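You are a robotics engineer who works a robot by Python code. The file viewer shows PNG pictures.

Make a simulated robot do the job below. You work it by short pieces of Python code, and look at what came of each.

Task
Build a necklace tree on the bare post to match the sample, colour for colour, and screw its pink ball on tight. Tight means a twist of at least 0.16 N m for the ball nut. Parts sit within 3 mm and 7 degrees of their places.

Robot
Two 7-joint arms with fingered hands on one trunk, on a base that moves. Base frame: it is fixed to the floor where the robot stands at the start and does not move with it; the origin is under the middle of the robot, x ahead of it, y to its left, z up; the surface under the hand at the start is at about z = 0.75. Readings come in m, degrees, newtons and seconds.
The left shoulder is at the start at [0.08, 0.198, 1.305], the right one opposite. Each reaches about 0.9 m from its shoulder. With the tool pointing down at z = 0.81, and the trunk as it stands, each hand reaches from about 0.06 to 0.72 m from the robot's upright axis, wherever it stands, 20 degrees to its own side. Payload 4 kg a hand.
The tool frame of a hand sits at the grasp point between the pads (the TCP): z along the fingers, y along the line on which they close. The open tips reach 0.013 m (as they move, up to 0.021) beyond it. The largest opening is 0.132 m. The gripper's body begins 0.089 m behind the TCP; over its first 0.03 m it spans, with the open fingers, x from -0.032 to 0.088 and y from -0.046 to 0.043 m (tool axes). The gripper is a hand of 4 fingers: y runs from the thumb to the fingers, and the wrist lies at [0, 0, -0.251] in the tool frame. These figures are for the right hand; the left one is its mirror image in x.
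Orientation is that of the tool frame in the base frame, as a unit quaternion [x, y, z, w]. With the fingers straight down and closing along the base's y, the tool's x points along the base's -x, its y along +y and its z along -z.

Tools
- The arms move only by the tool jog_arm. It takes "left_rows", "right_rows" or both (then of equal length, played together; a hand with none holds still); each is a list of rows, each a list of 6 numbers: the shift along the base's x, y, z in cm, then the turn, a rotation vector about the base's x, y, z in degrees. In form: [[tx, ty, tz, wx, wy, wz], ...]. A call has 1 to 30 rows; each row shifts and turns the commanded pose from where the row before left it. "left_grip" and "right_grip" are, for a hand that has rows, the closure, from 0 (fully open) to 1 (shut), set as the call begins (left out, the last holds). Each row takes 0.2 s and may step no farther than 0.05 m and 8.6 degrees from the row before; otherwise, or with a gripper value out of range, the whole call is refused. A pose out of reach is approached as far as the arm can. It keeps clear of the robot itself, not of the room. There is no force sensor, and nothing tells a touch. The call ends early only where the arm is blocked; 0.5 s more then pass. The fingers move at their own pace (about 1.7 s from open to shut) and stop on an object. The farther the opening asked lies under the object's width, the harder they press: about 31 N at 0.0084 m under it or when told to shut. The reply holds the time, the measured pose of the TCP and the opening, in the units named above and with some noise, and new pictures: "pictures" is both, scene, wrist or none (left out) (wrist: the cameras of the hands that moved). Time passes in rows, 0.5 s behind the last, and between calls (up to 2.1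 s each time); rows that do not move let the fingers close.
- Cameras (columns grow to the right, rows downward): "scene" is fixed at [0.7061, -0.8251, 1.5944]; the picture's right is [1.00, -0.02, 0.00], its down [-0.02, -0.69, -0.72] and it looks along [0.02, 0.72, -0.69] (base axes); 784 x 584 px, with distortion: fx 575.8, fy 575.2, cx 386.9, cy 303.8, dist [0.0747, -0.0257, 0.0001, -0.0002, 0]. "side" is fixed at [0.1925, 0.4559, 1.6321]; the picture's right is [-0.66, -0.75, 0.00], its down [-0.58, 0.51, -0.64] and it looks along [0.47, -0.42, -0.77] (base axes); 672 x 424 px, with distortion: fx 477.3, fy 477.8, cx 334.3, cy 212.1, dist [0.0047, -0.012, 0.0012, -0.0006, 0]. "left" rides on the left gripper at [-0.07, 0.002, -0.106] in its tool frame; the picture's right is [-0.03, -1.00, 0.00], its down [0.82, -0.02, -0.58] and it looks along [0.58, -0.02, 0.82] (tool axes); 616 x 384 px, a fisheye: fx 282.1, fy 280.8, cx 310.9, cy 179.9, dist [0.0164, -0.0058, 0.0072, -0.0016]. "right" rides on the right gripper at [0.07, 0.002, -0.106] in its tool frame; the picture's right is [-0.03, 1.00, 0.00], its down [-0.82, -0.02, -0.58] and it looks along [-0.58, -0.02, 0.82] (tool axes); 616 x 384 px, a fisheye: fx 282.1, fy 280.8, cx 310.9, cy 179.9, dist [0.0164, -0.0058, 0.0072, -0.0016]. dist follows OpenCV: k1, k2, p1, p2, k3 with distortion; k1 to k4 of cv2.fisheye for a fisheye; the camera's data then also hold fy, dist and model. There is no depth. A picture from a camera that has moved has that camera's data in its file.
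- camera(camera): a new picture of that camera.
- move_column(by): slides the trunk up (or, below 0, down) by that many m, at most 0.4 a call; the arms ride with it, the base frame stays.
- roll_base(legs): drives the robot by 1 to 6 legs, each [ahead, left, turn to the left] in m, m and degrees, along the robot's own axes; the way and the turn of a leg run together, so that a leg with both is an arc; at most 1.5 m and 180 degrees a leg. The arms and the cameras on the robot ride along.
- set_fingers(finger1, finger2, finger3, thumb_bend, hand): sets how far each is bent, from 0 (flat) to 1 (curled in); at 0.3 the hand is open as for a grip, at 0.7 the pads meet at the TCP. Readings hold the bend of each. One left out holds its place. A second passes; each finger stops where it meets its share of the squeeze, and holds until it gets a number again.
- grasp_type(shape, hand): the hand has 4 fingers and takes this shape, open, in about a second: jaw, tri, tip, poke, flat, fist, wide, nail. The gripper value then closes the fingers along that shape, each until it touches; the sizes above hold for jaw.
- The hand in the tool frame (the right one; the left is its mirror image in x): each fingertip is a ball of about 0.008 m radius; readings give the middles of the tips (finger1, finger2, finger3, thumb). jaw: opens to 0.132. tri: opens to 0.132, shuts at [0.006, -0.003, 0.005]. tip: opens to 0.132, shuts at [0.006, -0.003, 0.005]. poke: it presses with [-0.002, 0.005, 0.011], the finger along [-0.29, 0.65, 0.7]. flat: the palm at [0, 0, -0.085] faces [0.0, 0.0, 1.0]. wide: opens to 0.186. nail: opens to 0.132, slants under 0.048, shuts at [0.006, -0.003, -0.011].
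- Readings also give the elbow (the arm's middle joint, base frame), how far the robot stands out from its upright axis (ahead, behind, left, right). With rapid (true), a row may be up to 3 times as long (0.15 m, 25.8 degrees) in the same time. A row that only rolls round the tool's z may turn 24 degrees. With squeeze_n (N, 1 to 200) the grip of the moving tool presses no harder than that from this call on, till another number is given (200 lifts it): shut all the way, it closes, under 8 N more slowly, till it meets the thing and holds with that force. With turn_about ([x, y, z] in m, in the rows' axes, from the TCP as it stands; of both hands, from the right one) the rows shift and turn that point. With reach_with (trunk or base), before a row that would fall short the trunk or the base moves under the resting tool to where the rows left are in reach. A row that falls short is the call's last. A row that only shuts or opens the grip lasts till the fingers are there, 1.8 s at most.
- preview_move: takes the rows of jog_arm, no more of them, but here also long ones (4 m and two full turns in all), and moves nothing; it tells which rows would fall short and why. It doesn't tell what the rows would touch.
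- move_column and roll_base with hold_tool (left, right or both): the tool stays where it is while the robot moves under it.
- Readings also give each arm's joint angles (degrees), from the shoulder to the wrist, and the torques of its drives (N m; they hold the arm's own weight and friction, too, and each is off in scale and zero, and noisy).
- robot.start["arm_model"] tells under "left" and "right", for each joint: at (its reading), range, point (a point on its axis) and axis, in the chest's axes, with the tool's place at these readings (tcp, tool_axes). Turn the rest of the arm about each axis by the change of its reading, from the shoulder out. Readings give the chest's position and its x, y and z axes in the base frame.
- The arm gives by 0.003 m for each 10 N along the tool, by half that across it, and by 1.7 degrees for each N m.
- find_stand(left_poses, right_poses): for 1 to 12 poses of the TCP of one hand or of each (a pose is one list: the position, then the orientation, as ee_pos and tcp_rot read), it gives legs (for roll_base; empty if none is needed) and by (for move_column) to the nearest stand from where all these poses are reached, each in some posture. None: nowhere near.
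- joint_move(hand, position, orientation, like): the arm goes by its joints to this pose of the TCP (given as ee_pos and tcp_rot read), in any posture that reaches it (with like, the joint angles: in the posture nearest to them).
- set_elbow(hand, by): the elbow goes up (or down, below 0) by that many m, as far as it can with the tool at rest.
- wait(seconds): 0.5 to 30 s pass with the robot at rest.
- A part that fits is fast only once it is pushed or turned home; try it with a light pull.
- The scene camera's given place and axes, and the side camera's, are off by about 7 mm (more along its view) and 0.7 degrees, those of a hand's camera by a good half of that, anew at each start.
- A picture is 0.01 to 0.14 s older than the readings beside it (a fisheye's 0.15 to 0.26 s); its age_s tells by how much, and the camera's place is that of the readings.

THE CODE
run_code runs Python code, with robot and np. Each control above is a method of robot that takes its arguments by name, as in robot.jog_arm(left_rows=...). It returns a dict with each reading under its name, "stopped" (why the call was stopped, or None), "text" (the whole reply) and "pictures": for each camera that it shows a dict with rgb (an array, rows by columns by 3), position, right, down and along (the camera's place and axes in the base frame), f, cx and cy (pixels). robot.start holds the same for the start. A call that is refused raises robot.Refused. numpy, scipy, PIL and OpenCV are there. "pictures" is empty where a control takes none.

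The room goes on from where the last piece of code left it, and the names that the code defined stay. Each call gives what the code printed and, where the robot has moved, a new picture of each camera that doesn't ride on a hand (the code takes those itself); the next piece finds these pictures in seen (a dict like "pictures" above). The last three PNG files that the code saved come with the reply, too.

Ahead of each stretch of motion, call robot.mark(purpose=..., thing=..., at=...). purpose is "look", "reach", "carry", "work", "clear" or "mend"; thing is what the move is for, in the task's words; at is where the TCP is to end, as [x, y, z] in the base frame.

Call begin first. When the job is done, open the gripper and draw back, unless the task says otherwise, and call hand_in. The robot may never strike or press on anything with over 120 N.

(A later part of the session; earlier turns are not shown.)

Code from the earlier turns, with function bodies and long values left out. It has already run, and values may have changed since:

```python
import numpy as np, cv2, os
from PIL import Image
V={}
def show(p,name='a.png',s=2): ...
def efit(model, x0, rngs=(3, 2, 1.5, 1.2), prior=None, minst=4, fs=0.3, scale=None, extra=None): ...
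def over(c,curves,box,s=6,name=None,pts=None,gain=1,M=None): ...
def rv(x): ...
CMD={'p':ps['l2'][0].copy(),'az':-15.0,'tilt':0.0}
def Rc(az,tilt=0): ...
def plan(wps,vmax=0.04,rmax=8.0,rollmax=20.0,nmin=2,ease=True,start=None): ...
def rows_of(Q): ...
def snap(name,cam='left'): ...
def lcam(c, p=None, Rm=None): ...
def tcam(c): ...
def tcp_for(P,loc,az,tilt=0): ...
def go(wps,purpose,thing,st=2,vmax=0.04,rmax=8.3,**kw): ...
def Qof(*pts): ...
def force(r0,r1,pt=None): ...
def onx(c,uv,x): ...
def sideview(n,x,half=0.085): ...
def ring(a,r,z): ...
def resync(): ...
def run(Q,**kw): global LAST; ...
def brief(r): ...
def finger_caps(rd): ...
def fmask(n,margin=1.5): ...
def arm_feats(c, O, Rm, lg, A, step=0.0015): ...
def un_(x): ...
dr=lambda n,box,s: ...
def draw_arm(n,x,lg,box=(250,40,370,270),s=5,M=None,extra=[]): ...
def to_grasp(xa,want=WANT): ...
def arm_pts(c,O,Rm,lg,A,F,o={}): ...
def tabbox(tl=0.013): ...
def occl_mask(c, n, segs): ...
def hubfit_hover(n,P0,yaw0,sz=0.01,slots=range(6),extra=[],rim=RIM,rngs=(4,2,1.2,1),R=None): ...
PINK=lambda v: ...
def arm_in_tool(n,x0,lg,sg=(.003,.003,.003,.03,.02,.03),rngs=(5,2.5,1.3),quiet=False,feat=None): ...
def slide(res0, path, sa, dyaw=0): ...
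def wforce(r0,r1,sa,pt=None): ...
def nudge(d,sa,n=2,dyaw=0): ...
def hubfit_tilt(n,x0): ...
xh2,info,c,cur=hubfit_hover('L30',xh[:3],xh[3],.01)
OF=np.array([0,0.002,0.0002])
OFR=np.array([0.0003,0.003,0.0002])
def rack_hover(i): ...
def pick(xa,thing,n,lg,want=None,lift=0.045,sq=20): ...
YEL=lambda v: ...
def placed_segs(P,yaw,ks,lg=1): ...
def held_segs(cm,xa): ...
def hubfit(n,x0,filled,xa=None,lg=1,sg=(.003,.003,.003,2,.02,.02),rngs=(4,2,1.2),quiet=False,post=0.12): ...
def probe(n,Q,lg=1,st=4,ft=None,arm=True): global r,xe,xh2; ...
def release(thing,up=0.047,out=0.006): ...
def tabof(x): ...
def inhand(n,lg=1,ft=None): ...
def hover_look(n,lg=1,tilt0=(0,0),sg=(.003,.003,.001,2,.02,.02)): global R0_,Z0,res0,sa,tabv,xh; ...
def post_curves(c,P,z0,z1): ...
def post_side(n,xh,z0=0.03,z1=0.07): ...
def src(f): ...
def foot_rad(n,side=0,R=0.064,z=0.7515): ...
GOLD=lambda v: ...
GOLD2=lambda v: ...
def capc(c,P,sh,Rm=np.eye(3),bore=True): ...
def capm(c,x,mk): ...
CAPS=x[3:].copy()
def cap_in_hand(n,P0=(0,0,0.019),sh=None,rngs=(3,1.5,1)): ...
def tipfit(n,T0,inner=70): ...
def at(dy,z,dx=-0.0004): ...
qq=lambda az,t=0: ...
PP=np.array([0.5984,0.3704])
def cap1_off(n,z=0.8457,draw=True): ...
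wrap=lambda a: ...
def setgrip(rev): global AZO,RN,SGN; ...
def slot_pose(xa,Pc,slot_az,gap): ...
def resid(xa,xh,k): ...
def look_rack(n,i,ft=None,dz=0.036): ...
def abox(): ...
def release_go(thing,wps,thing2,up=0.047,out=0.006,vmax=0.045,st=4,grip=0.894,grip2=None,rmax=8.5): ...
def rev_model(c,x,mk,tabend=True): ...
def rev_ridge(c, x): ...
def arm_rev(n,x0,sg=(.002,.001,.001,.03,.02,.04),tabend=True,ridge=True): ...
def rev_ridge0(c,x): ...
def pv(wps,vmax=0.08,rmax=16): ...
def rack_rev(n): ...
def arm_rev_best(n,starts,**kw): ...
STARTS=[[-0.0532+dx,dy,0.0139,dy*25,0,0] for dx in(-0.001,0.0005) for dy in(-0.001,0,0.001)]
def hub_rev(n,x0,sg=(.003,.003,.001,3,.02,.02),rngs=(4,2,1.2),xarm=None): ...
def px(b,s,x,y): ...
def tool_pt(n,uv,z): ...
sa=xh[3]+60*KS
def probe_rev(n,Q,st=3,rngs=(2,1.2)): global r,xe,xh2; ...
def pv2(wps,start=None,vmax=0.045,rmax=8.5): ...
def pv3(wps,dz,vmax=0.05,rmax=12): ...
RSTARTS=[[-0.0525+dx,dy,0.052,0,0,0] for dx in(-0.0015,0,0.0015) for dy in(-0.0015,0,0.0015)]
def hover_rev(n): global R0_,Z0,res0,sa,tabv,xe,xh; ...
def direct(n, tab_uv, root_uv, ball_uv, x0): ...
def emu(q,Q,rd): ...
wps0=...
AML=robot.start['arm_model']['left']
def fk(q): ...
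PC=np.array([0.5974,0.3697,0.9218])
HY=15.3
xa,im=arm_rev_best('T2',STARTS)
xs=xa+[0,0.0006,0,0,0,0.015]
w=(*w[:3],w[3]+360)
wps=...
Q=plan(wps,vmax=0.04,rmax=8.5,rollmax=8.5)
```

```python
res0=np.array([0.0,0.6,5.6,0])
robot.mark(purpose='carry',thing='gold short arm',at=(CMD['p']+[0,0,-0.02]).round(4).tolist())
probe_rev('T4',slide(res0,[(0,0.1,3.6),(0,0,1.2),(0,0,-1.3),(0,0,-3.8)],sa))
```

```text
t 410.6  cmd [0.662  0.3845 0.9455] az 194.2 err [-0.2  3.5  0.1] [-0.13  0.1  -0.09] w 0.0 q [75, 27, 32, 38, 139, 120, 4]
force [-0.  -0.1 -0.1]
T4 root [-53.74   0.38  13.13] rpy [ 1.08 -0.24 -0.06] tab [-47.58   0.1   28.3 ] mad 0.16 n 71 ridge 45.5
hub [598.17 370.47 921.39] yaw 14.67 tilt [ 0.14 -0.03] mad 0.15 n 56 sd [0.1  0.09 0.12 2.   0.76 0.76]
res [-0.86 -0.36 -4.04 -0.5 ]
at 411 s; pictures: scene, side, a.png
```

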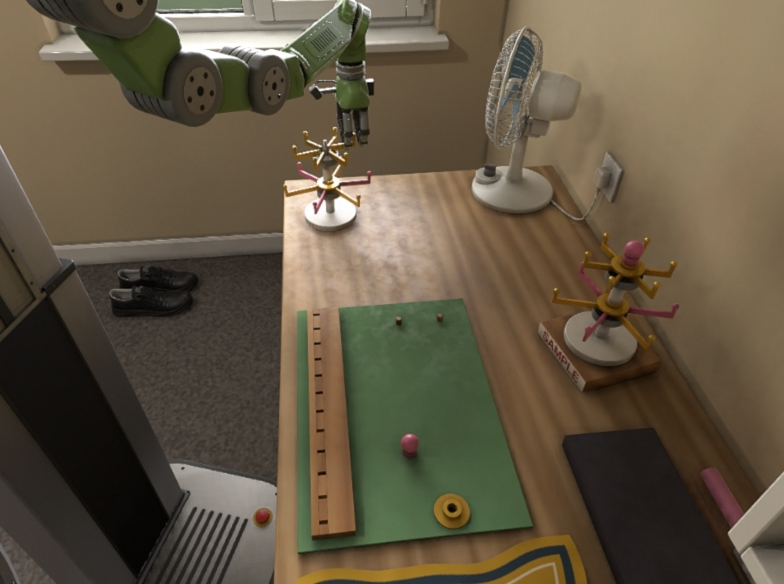

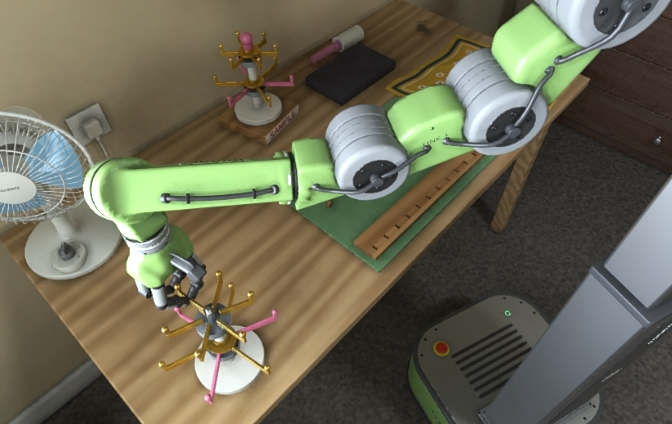

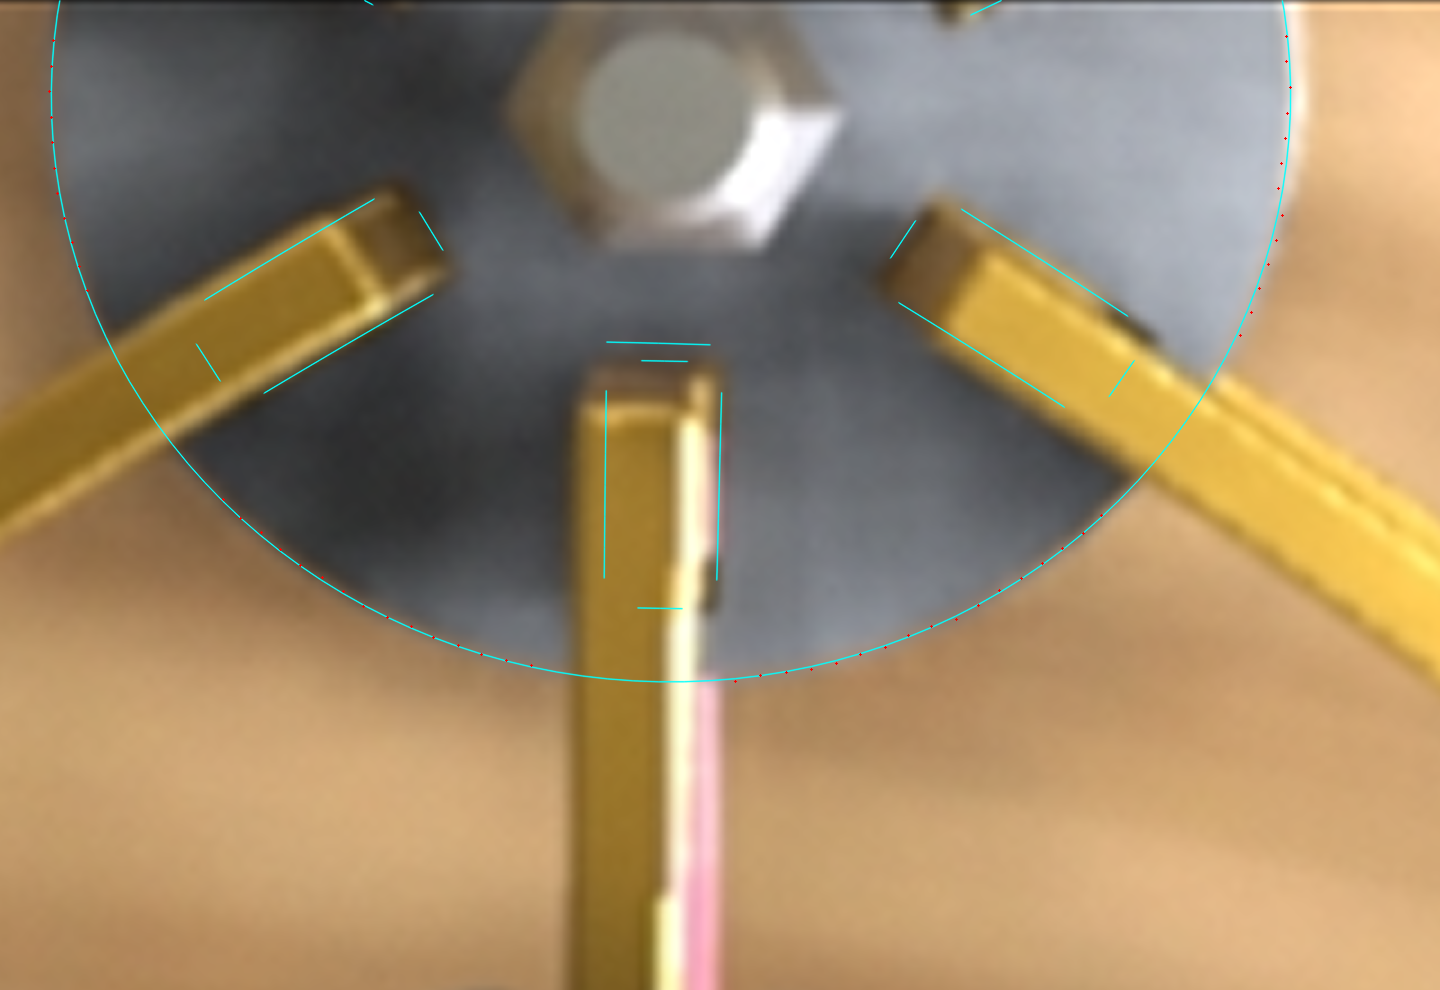

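```python
xh=xh2
probe_rev('T5',slide(np.zeros(3),[(0.3,0.1,-1.5),(0.5,0.2,-4.5),(0.5,0.2,-7.5),(0.5,0.2,-10.2)],sa),st=2)
```

```text
t 412.3  cmd [0.6624 0.3849 0.9353] az 194.2 err [-0.5  4.   1.3] [-0.14  0.21 -0.09] w 0.0 q [75, 28, 30, 37, 141, 118, 5]
force [ 0.3 -0.2  0.2]
T5 root [-53.45   0.48  13.27] rpy [ 0.71 -0.13 -0.06] tab [-47.32   0.3   28.46] mad 0.26 n 76 ridge 46.26
hub [598.13 369.87 921.57] yaw 14.67 tilt [0.14 0.08] mad 0.10 n 55 sd [0.11 0.1  0.09 2.   0.76 0.75]
res [  0.09   0.21 -14.54  -0.5 ]
at 412 s; pictures: scene, side, a.png
```

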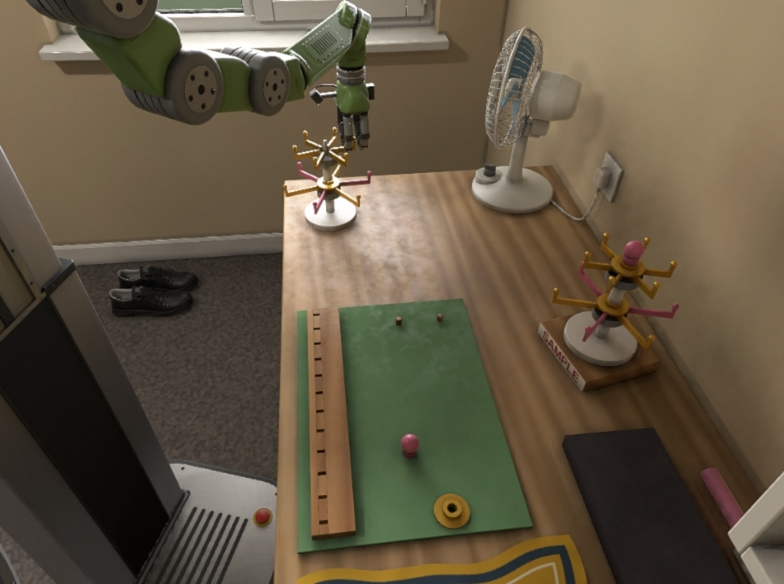

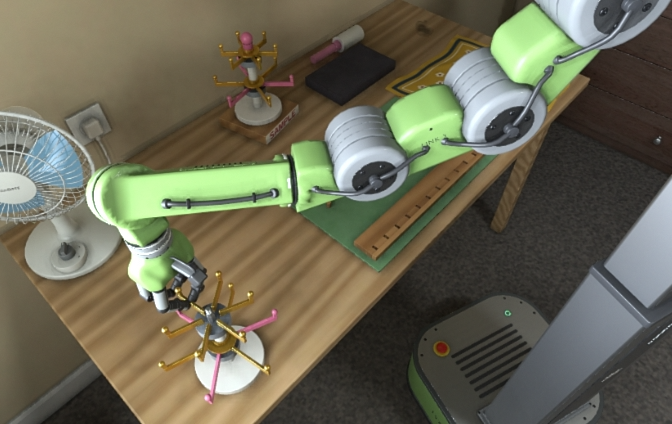

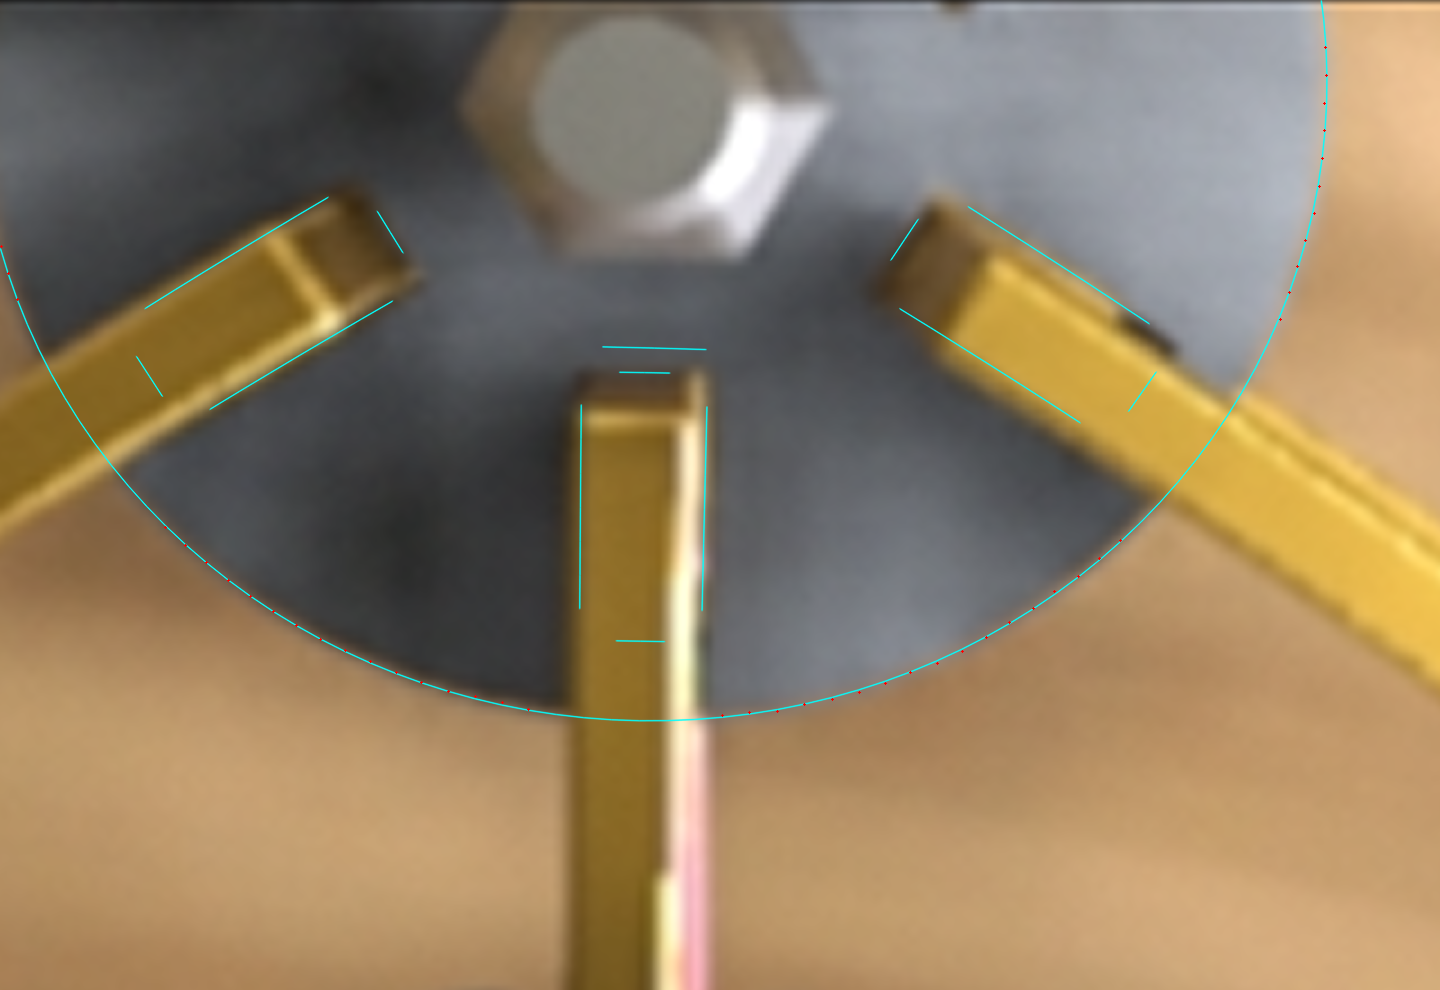

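```python
g=CMD['p'].copy(); e=g+[0.002,0,0.058]
robot.mark(purpose='clear',thing='gold short arm',at=e.round(4).tolist())
run(np.vstack([Qof(g+[0,0,.0003],g+[0,0,.0004]),plan([tuple(e)],vmax=0.016,start=dict(CMD,p=g+[0,0,.0004]))[1:]]),left_grip=0.894); snap('rel'); FILLED=list(range(6))
over(V['rel'],[],(150,0,470,220),4,name='b.png')
CAP2=np.array([0.817,-0.417,0.7575]); hv=CAP2-OF+[0,0,0.035]
robot.mark(purpose='reach',thing='gold cap',at=hv.round(4).tolist())
LAST=robot.grasp_type(shape='nail',hand='left')
wps=[(0.715,0.27,0.99,195),(0.785,-0.08,0.945,196),(hv[0],hv[1],hv[2]+0.10,196)]
print(emu(LAST['left_joint angles'],plan(wps,vmax=0.045),LAST)[::3].round(0))
r=go(wps,'reach','gold cap',st=0,vmax=0.045,left_grip=0.606)
robot.mark(purpose='reach',thing='gold cap',at=hv.round(4).tolist())
r=robot.move_column(by=-0.10); LAST=r; CMD['p']=CMD['p']-[0,0,0.10]; print((np.array(r['left_ee_pos'])-CMD['p'])*1e3,r['chest position'],r['left_fingertips'])
n='U1'; snap(n); cm=V[n]['cmd']; cw=lcam(V[n],cm['p']+OF,Rc(cm['az'])); mk=fmask(n); x0=np.r_[CAP2,CAPS]
x,info=efit(lambda x:capm(cw,x,mk),x0,rngs=(6,3,1.5,1),prior=(x0,np.array([.003,.003,.002,.0001,.0001,.0001,.0001,.0001])),scale=[1e-3]*8,minst=0.5)
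print((x*1e3).round(2),info['mad'],info['n']); over(cw,[k for _,k,_ in capm(cw,x,mk)],(200,60,420,230),5,name='a.png',M=info['M'],gain=1.4);
```

```text
t 415.1  cmd [0.6644 0.3849 0.9933] az 194.2 err [-0.3  2.7  0.2] [-0.13  0.1  -0.09] w 0.0152 q [74, 27, 39, 37, 134, 129, -2]
[[ 73.  24.  41.  38. 133. 131.  -1.]
 [ 62.   6.  53.  49. 126. 140.   4.]
 [ 47.  -8.  58.  61. 123. 145.  16.]
 [ 29. -14.  55.  71. 122. 145.  34.]
 [ 11. -10.  46.  74. 125. 142.  55.]
 [ -6.   2.  35.  69. 130. 135.  77.]
 [-20.  22.  21.  56. 139. 121.  99.]]
21 rows t 420.8  cmd [ 0.817  -0.419   0.8923] az 196.0 err [-0.3  2.6 -0.1] [ 0.08  0.24 -0.13] w 0.0518 q [-23, 33, 13, 46, 143, 112, 106]
[-0.7  1.9  0.9] [0.2588, -0.2574, 1.3008] [[-0.0175, 0.0323, -0.0076], [0.0181, 0.0334, -0.008], [0.0175, -0.0351, -0.0081], [-0.0179, -0.0334, -0.0076]]
[ 817.27 -416.96  756.37   27.31    3.78   14.19   11.48    7.44] 0.16443598941237803 180
at 423 s; pictures: scene, side, b.png, a.png
```

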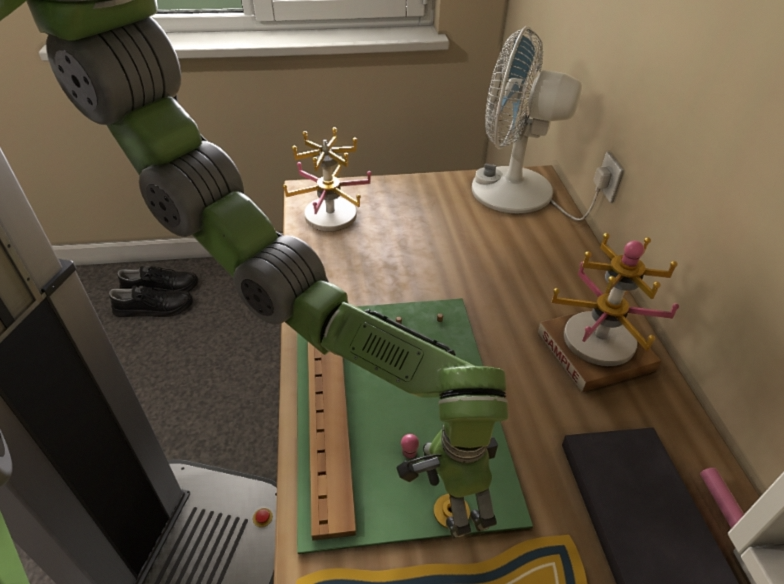

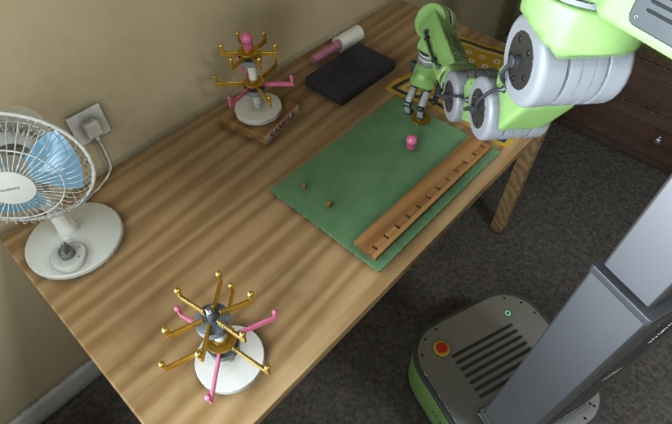

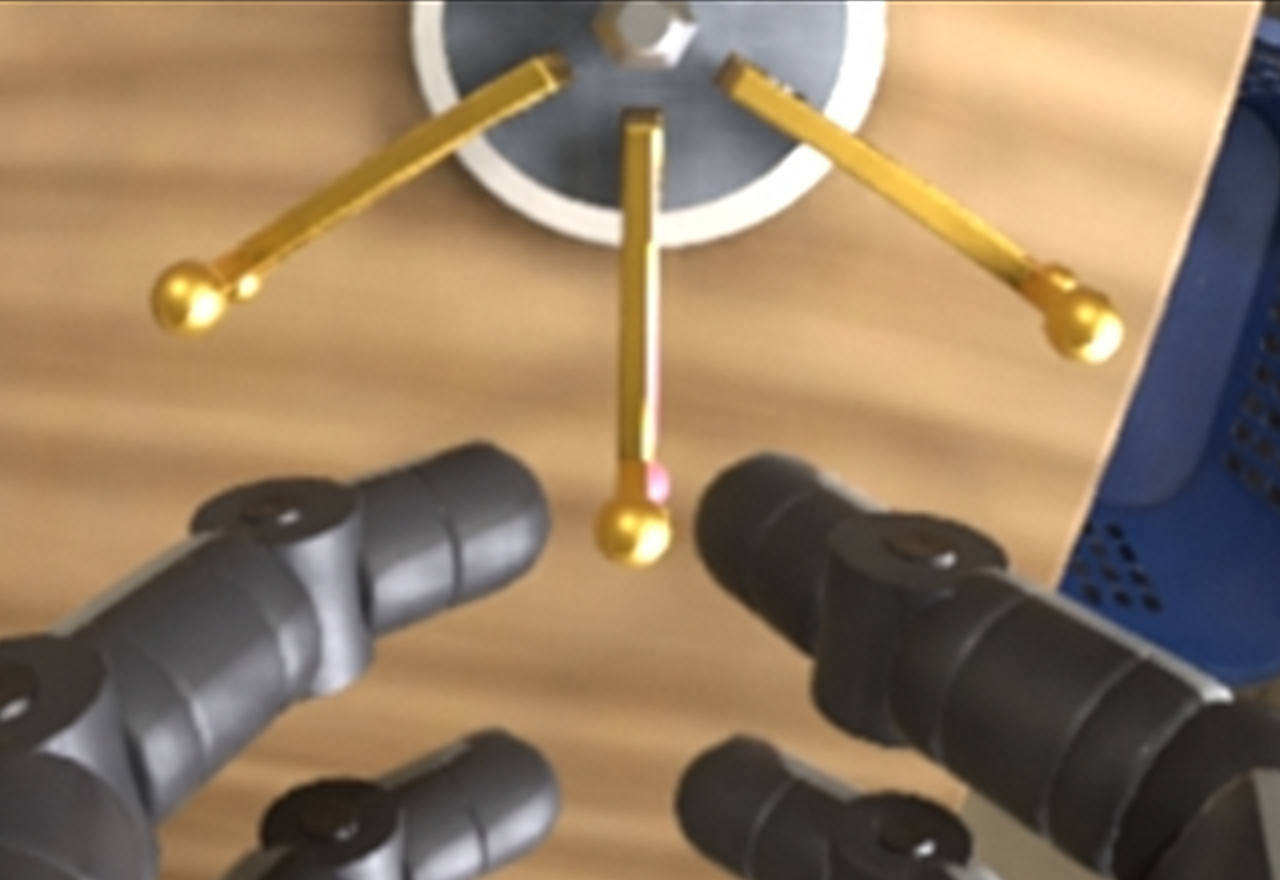

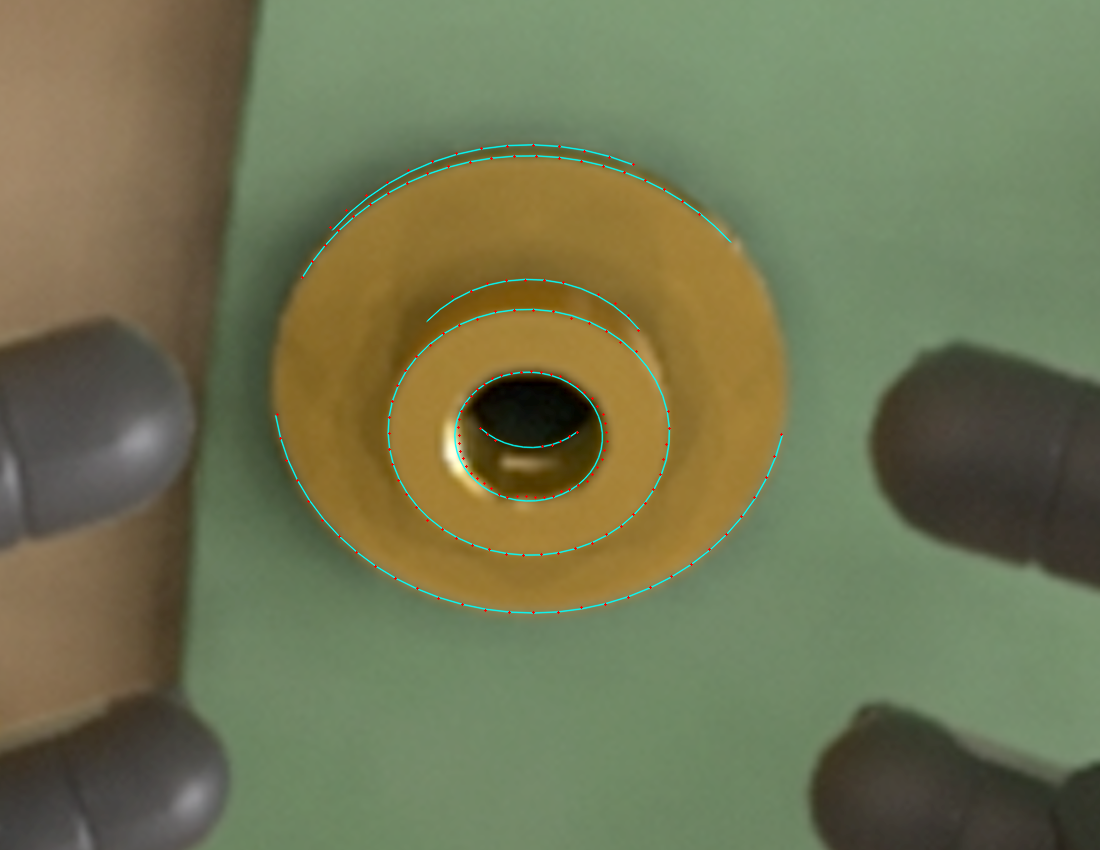

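```python
import inspect
print(CMD, x, CAP2, PP, PC, OF, OFR)
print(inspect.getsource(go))
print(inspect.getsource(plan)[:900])
p=snap('U2'); show(p,'a.png',2)
s=snap('S0','scene'); show(s,'b.png',1.5)
```

```text
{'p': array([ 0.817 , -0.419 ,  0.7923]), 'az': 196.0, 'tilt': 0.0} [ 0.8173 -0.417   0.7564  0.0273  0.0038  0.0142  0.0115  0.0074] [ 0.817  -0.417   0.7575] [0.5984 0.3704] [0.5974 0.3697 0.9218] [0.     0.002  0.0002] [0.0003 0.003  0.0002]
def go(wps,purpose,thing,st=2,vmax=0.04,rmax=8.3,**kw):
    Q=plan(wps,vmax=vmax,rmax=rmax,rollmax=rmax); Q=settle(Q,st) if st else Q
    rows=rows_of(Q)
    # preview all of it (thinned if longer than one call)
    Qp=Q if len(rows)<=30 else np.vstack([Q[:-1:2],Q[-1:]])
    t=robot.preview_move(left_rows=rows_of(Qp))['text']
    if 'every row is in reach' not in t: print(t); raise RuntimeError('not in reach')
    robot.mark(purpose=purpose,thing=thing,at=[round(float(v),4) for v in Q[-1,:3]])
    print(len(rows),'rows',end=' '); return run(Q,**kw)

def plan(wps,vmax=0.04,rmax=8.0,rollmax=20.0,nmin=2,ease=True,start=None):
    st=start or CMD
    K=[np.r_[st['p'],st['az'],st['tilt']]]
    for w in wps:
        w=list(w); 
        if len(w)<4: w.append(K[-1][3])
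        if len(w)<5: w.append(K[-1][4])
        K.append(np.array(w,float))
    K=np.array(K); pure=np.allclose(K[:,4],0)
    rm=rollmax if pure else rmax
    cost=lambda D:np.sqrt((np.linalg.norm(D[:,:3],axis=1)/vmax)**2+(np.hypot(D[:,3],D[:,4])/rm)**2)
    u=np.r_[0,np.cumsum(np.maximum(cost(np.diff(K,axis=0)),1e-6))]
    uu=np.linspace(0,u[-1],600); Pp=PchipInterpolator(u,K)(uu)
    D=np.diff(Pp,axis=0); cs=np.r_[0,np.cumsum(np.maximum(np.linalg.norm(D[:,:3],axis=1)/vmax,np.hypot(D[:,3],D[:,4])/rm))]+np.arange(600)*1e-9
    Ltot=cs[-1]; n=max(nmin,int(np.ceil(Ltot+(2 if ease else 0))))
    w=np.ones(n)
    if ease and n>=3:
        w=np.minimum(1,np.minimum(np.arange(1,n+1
at 423 s; pictures: a.png, b.png
```

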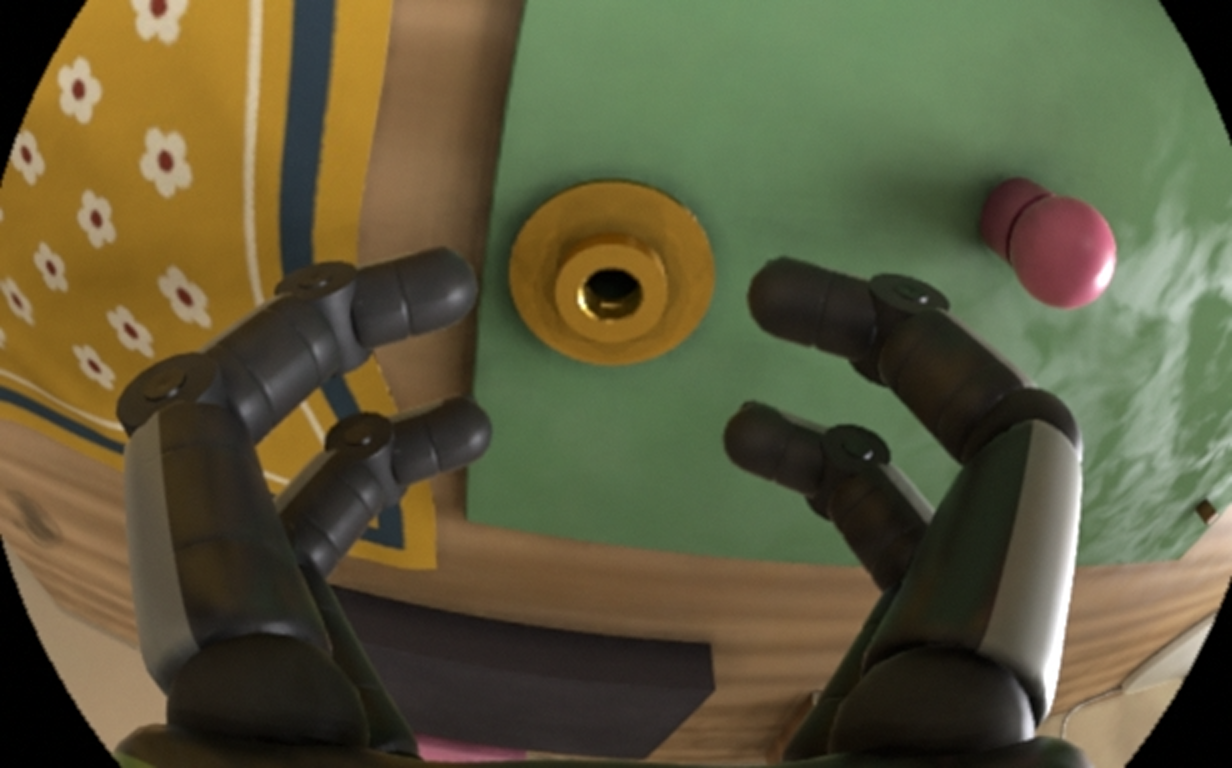

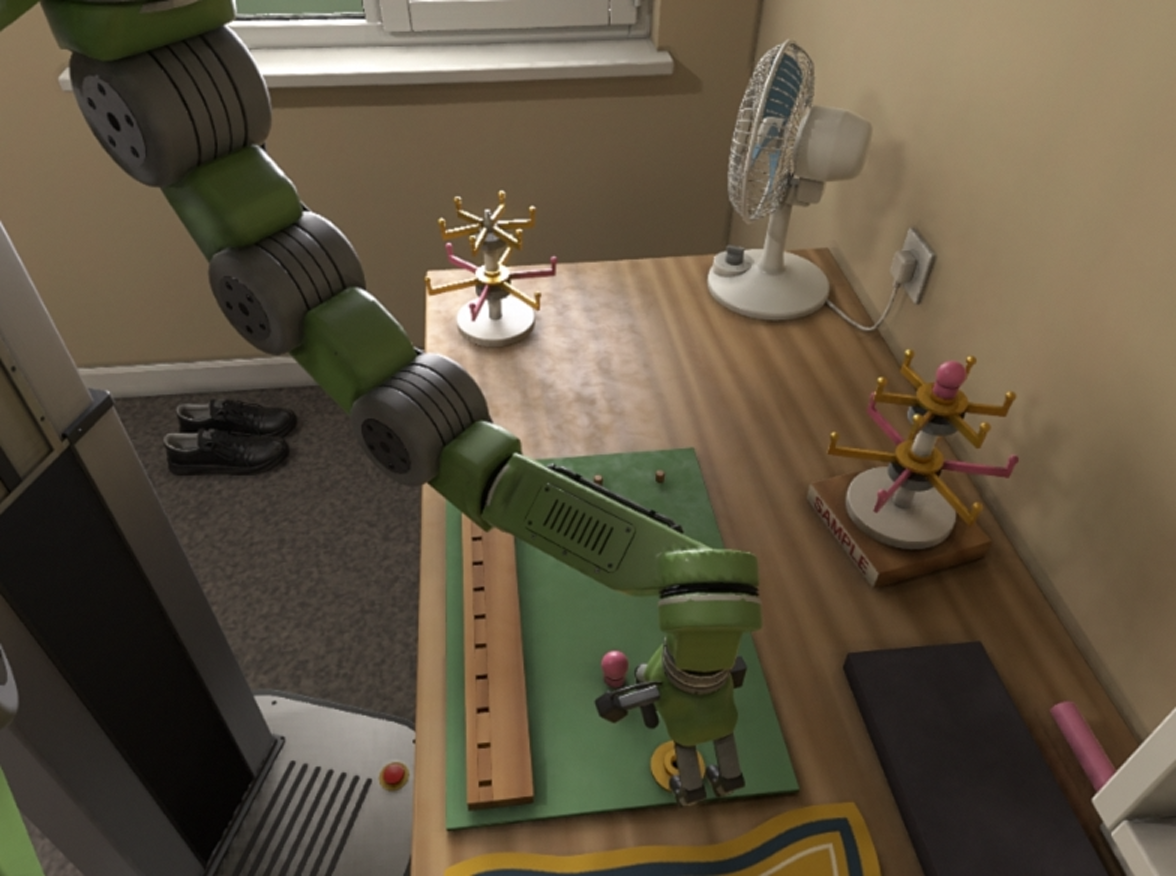

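```python
R0_=LAST
r=go([(0.8173,-0.4190,0.7547)],'reach','gold cap',vmax=0.009,st=3)
print('force',force(R0_,r).round(1))
snap('U3'); xk,im=cap_in_hand('U3',(0,0,0),rngs=(4,2,1)); Image.fromarray(im).save('a.png'); show(V['U3'],'b.png',2)
```

```text
10 rows t 424.8  cmd [ 0.8173 -0.419   0.7547] az 196.0 err [1.1 2.1 4. ] [-0.23 -0.03 -0.13] w 0.0515 q [-22, 36, 8, 41, 148, 103, 111]
force [-0.   0.3  4.6]
U3 cap in hand [-0.61 -0.44  1.41] tilt [-0.36  0.65] mad 0.20 136
at 425 s; pictures: scene, side, a.png, b.png
```

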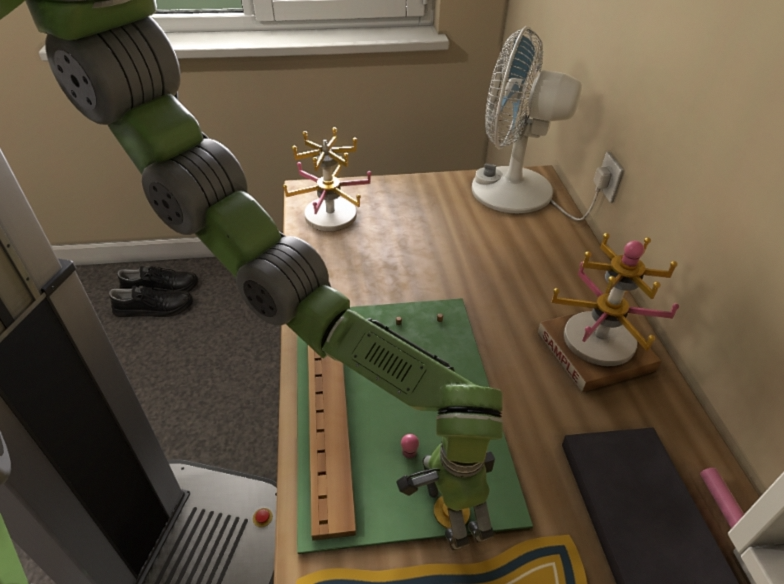

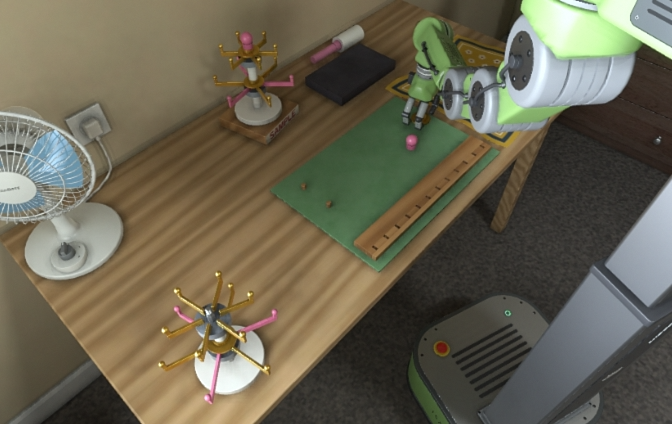

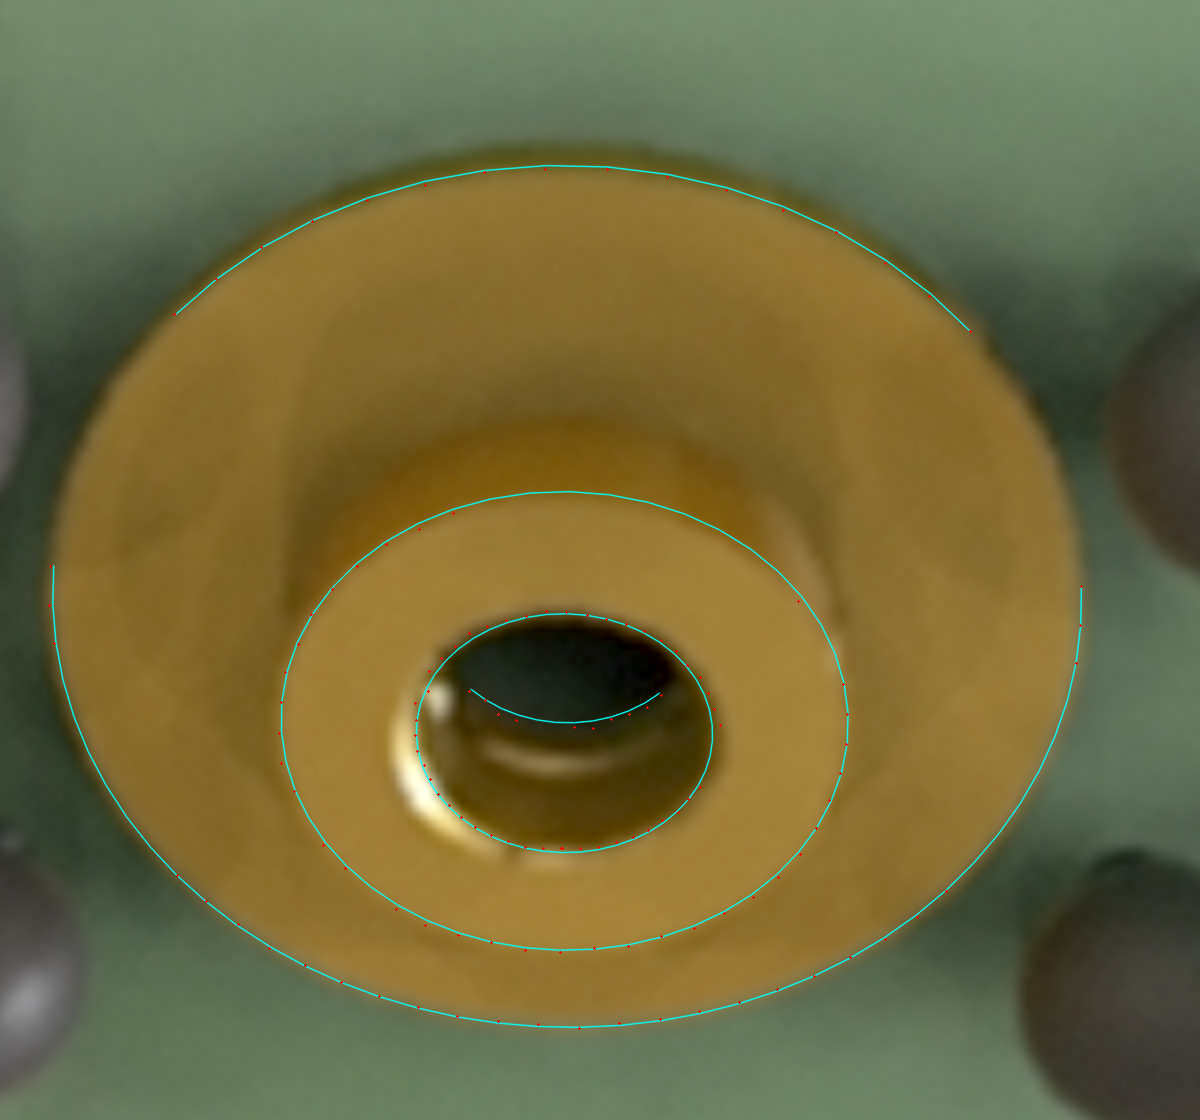

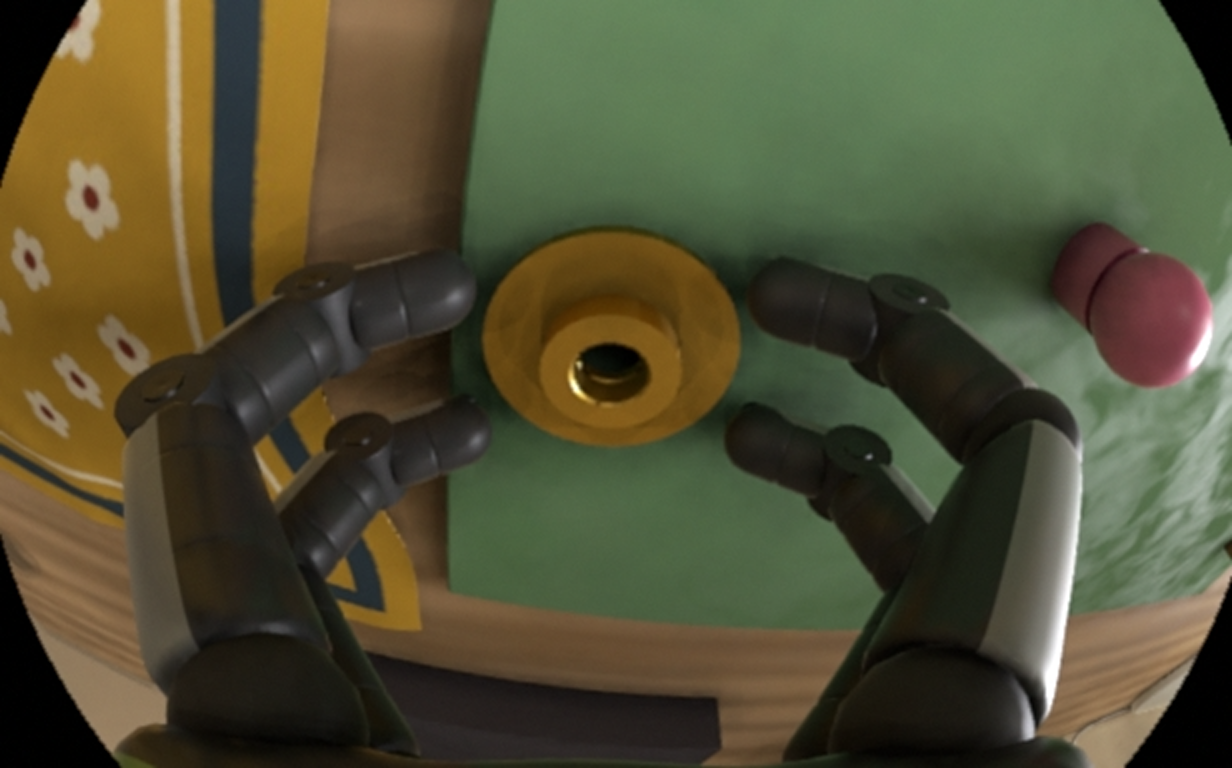

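```python
robot.mark(purpose='reach',thing='gold cap',at=CMD['p'].round(4).tolist())
g=CMD['p']-[0,0,0.001]; r=run(Qof(g,g,g),left_grip=1.0,squeeze_n=10)
print(r['left_fingertips'], force(R0_,r).round(1))
snap('U4'); xk,im=cap_in_hand('U4',(0,0,0),rngs=(4,2,1))
if 0.033<r['left_gripper_width']<0.042:
    r=go([tuple(g+[0,0,0.035])],'carry','gold cap',vmax=0.008,st=3)
    snap('U5'); xk,im=cap_in_hand('U5',(0,0,-0.001),rngs=(4,2,1)); show(V['U5'],'b.png',2)
Image.fromarray(im).save('a.png')
```

```text
t 425.9  cmd [ 0.8173 -0.419   0.7537] az 196.0 err [-0.3  2.1  2. ] [-0.26  0.2  -0.13] w 0.0375 q [-22, 36, 8, 41, 148, 102, 111]
[[-0.0179, 0.0272, -0.0104], [0.0175, 0.026, -0.0099], [0.0172, -0.0268, -0.0099], [-0.0178, -0.0281, -0.01]] [0.1 0.4 3.4]
U4 cap in hand [-0.13 -0.5  -1.28] tilt [-0.18  0.6 ] mad 0.23 126
10 rows t 428.8  cmd [ 0.8173 -0.419   0.7887] az 196.0 err [-0.6  3.1  0.5] [-0.15  0.21 -0.13] w 0.0371 q [-22, 32, 14, 45, 144, 112, 107]
U5 cap in hand [-0.09 -0.53 -1.6 ] tilt [0.45 0.06] mad 0.27 107
at 429 s; pictures: scene, side, b.png, a.png
```

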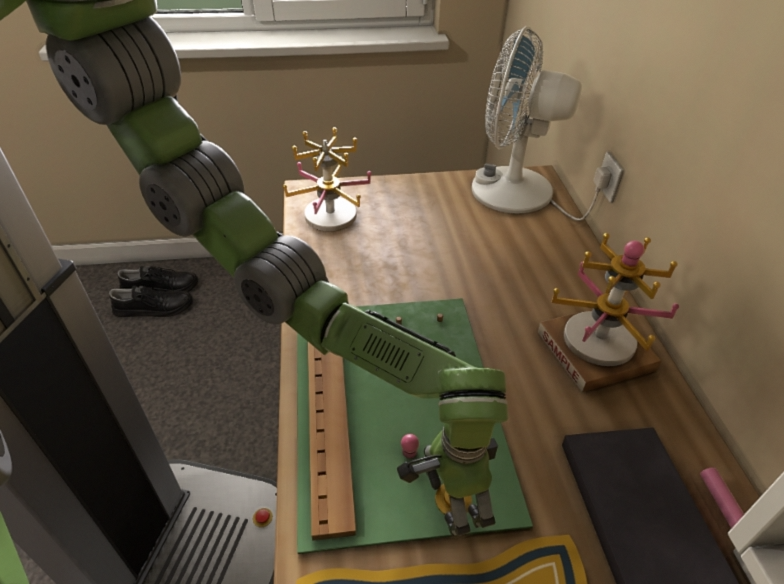

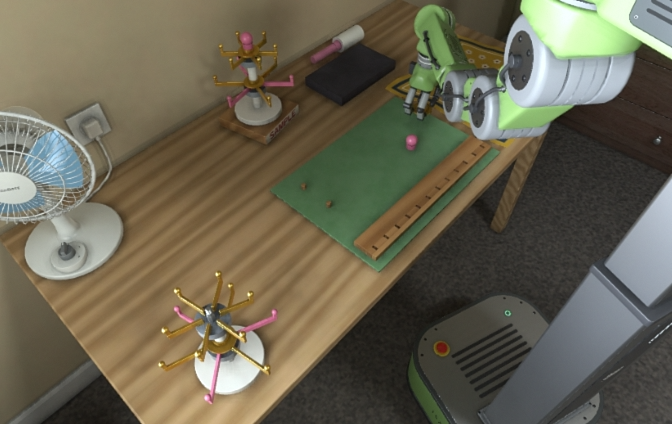

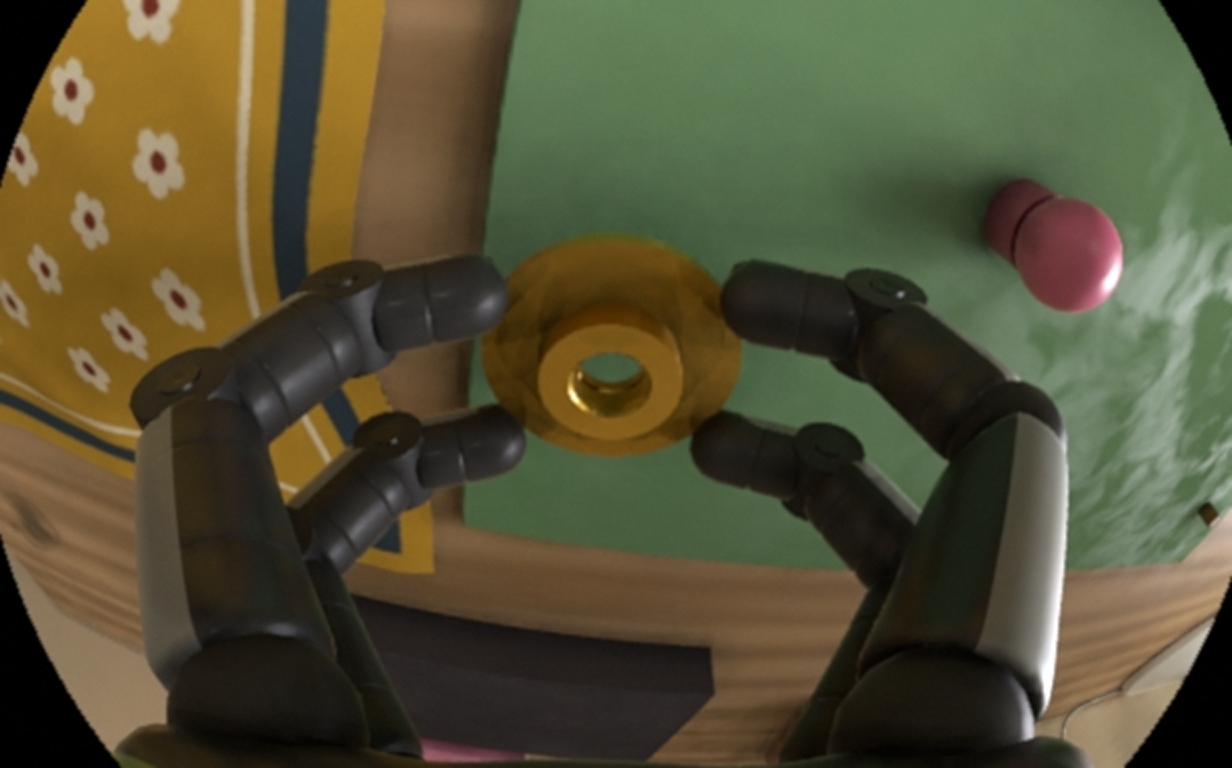

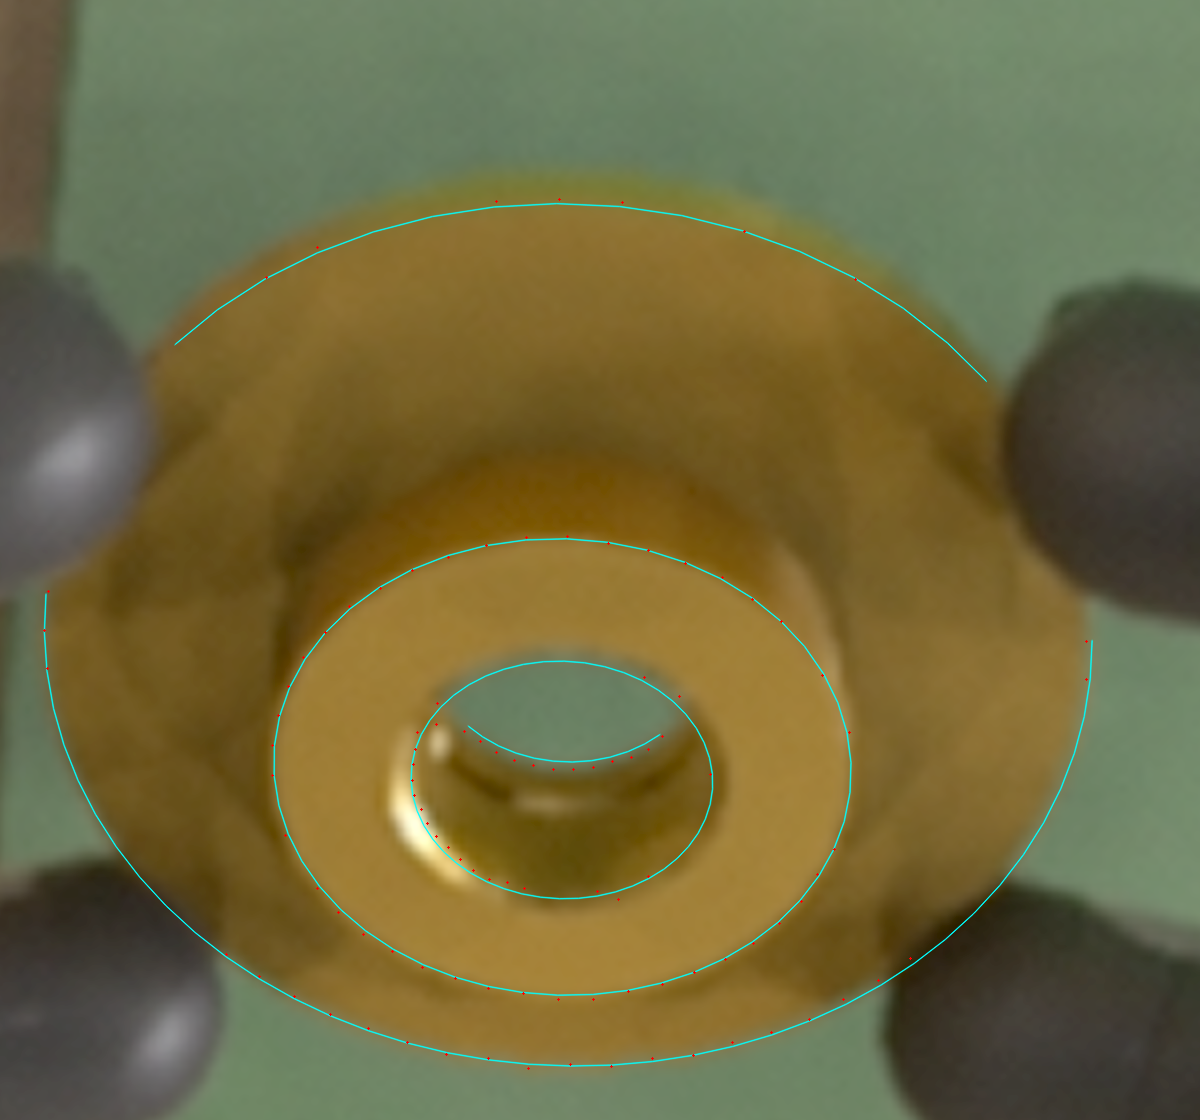

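```python
PP2=np.array([0.5978,0.3697])
tg=tcp_for([*PP2,0.966],xk[:3],196)-OF; print(tg)
W=[(0.812,-0.35,0.835),(0.78,-0.1,0.90),(0.71,0.17,0.975),(0.62,0.34,0.995),(tg[0]+0.001,tg[1]-0.001,0.982),tuple(tg)]
Q=plan(W,vmax=0.04); qs=emu(LAST['left_joint angles'],Q,LAST); print(len(Q)); print(qs[::3].round(0)); print(qs[-1].round(0)); print(Q[:,:3].round(3)[-12:])
```

```text
[0.598  0.3672 0.9642]
26
[[-21.  30.  17.  48. 142. 115. 104.]
 [-14.  11.  35.  61. 130. 136.  84.]
 [ -1.  -6.  52.  66. 120. 148.  62.]
 [ 14. -18.  68.  66. 116. 154.  43.]
 [ 30. -25.  82.  59. 113. 157.  24.]
 [ 46. -23.  92.  47. 113. 157.   7.]
 [ 62. -12.  92.  35. 114. 155.  -6.]
 [ 75.   3.  84.  25. 118. 151. -16.]
 [ 81.  10.  73.  27. 124. 143. -16.]]
[ 81.  10.  73.  27. 124. 143. -16.]
[[0.749 0.045 0.944]
 [0.739 0.081 0.955]
 [0.728 0.116 0.964]
 [0.716 0.152 0.972]
 [0.703 0.187 0.978]
 [0.688 0.222 0.983]
 [0.671 0.256 0.988]
 [0.652 0.289 0.992]
 [0.632 0.322 0.995]
 [0.61  0.353 0.992]
 [0.598 0.367 0.977]
 [0.598 0.367 0.964]]
at 429 s; pictures: none, as the robot has not moved
```

```python
tg=tcp_for([*PP2,0.968],xk[:3],196)-OF
W=[(0.812,-0.35,0.835),(0.78,-0.1,0.90),(0.71,0.17,0.975),(0.62,0.34,0.995),(tg[0]+0.001,tg[1]-0.001,0.982),tuple(tg)]
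r=go(W,'carry','gold cap',vmax=0.037,st=3)
R1_=r
snap('U6'); xk,im=cap_in_hand('U6',xk[:3],rngs=(3,2,1)); show(V['U6'],'b.png',2)
c=V['U6']; cw=lcam(c,CMD['p']+OF,Rc(CMD['az']))
Image.fromarray(im).save('a.png')
```

```text
29 rows t 435.2  cmd [0.598  0.3672 0.9662] az 196.0 err [0.5 4.8 0.4] [-0.15  0.21 -0.13] w 0.0363 q [80, 11, 72, 27, 125, 141, -14]
U6 cap in hand [ 0.41 -0.39 -1.01] tilt [ 0.32 -0.37] mad 0.21 114
at 435 s; pictures: scene, side, b.png, a.png
```

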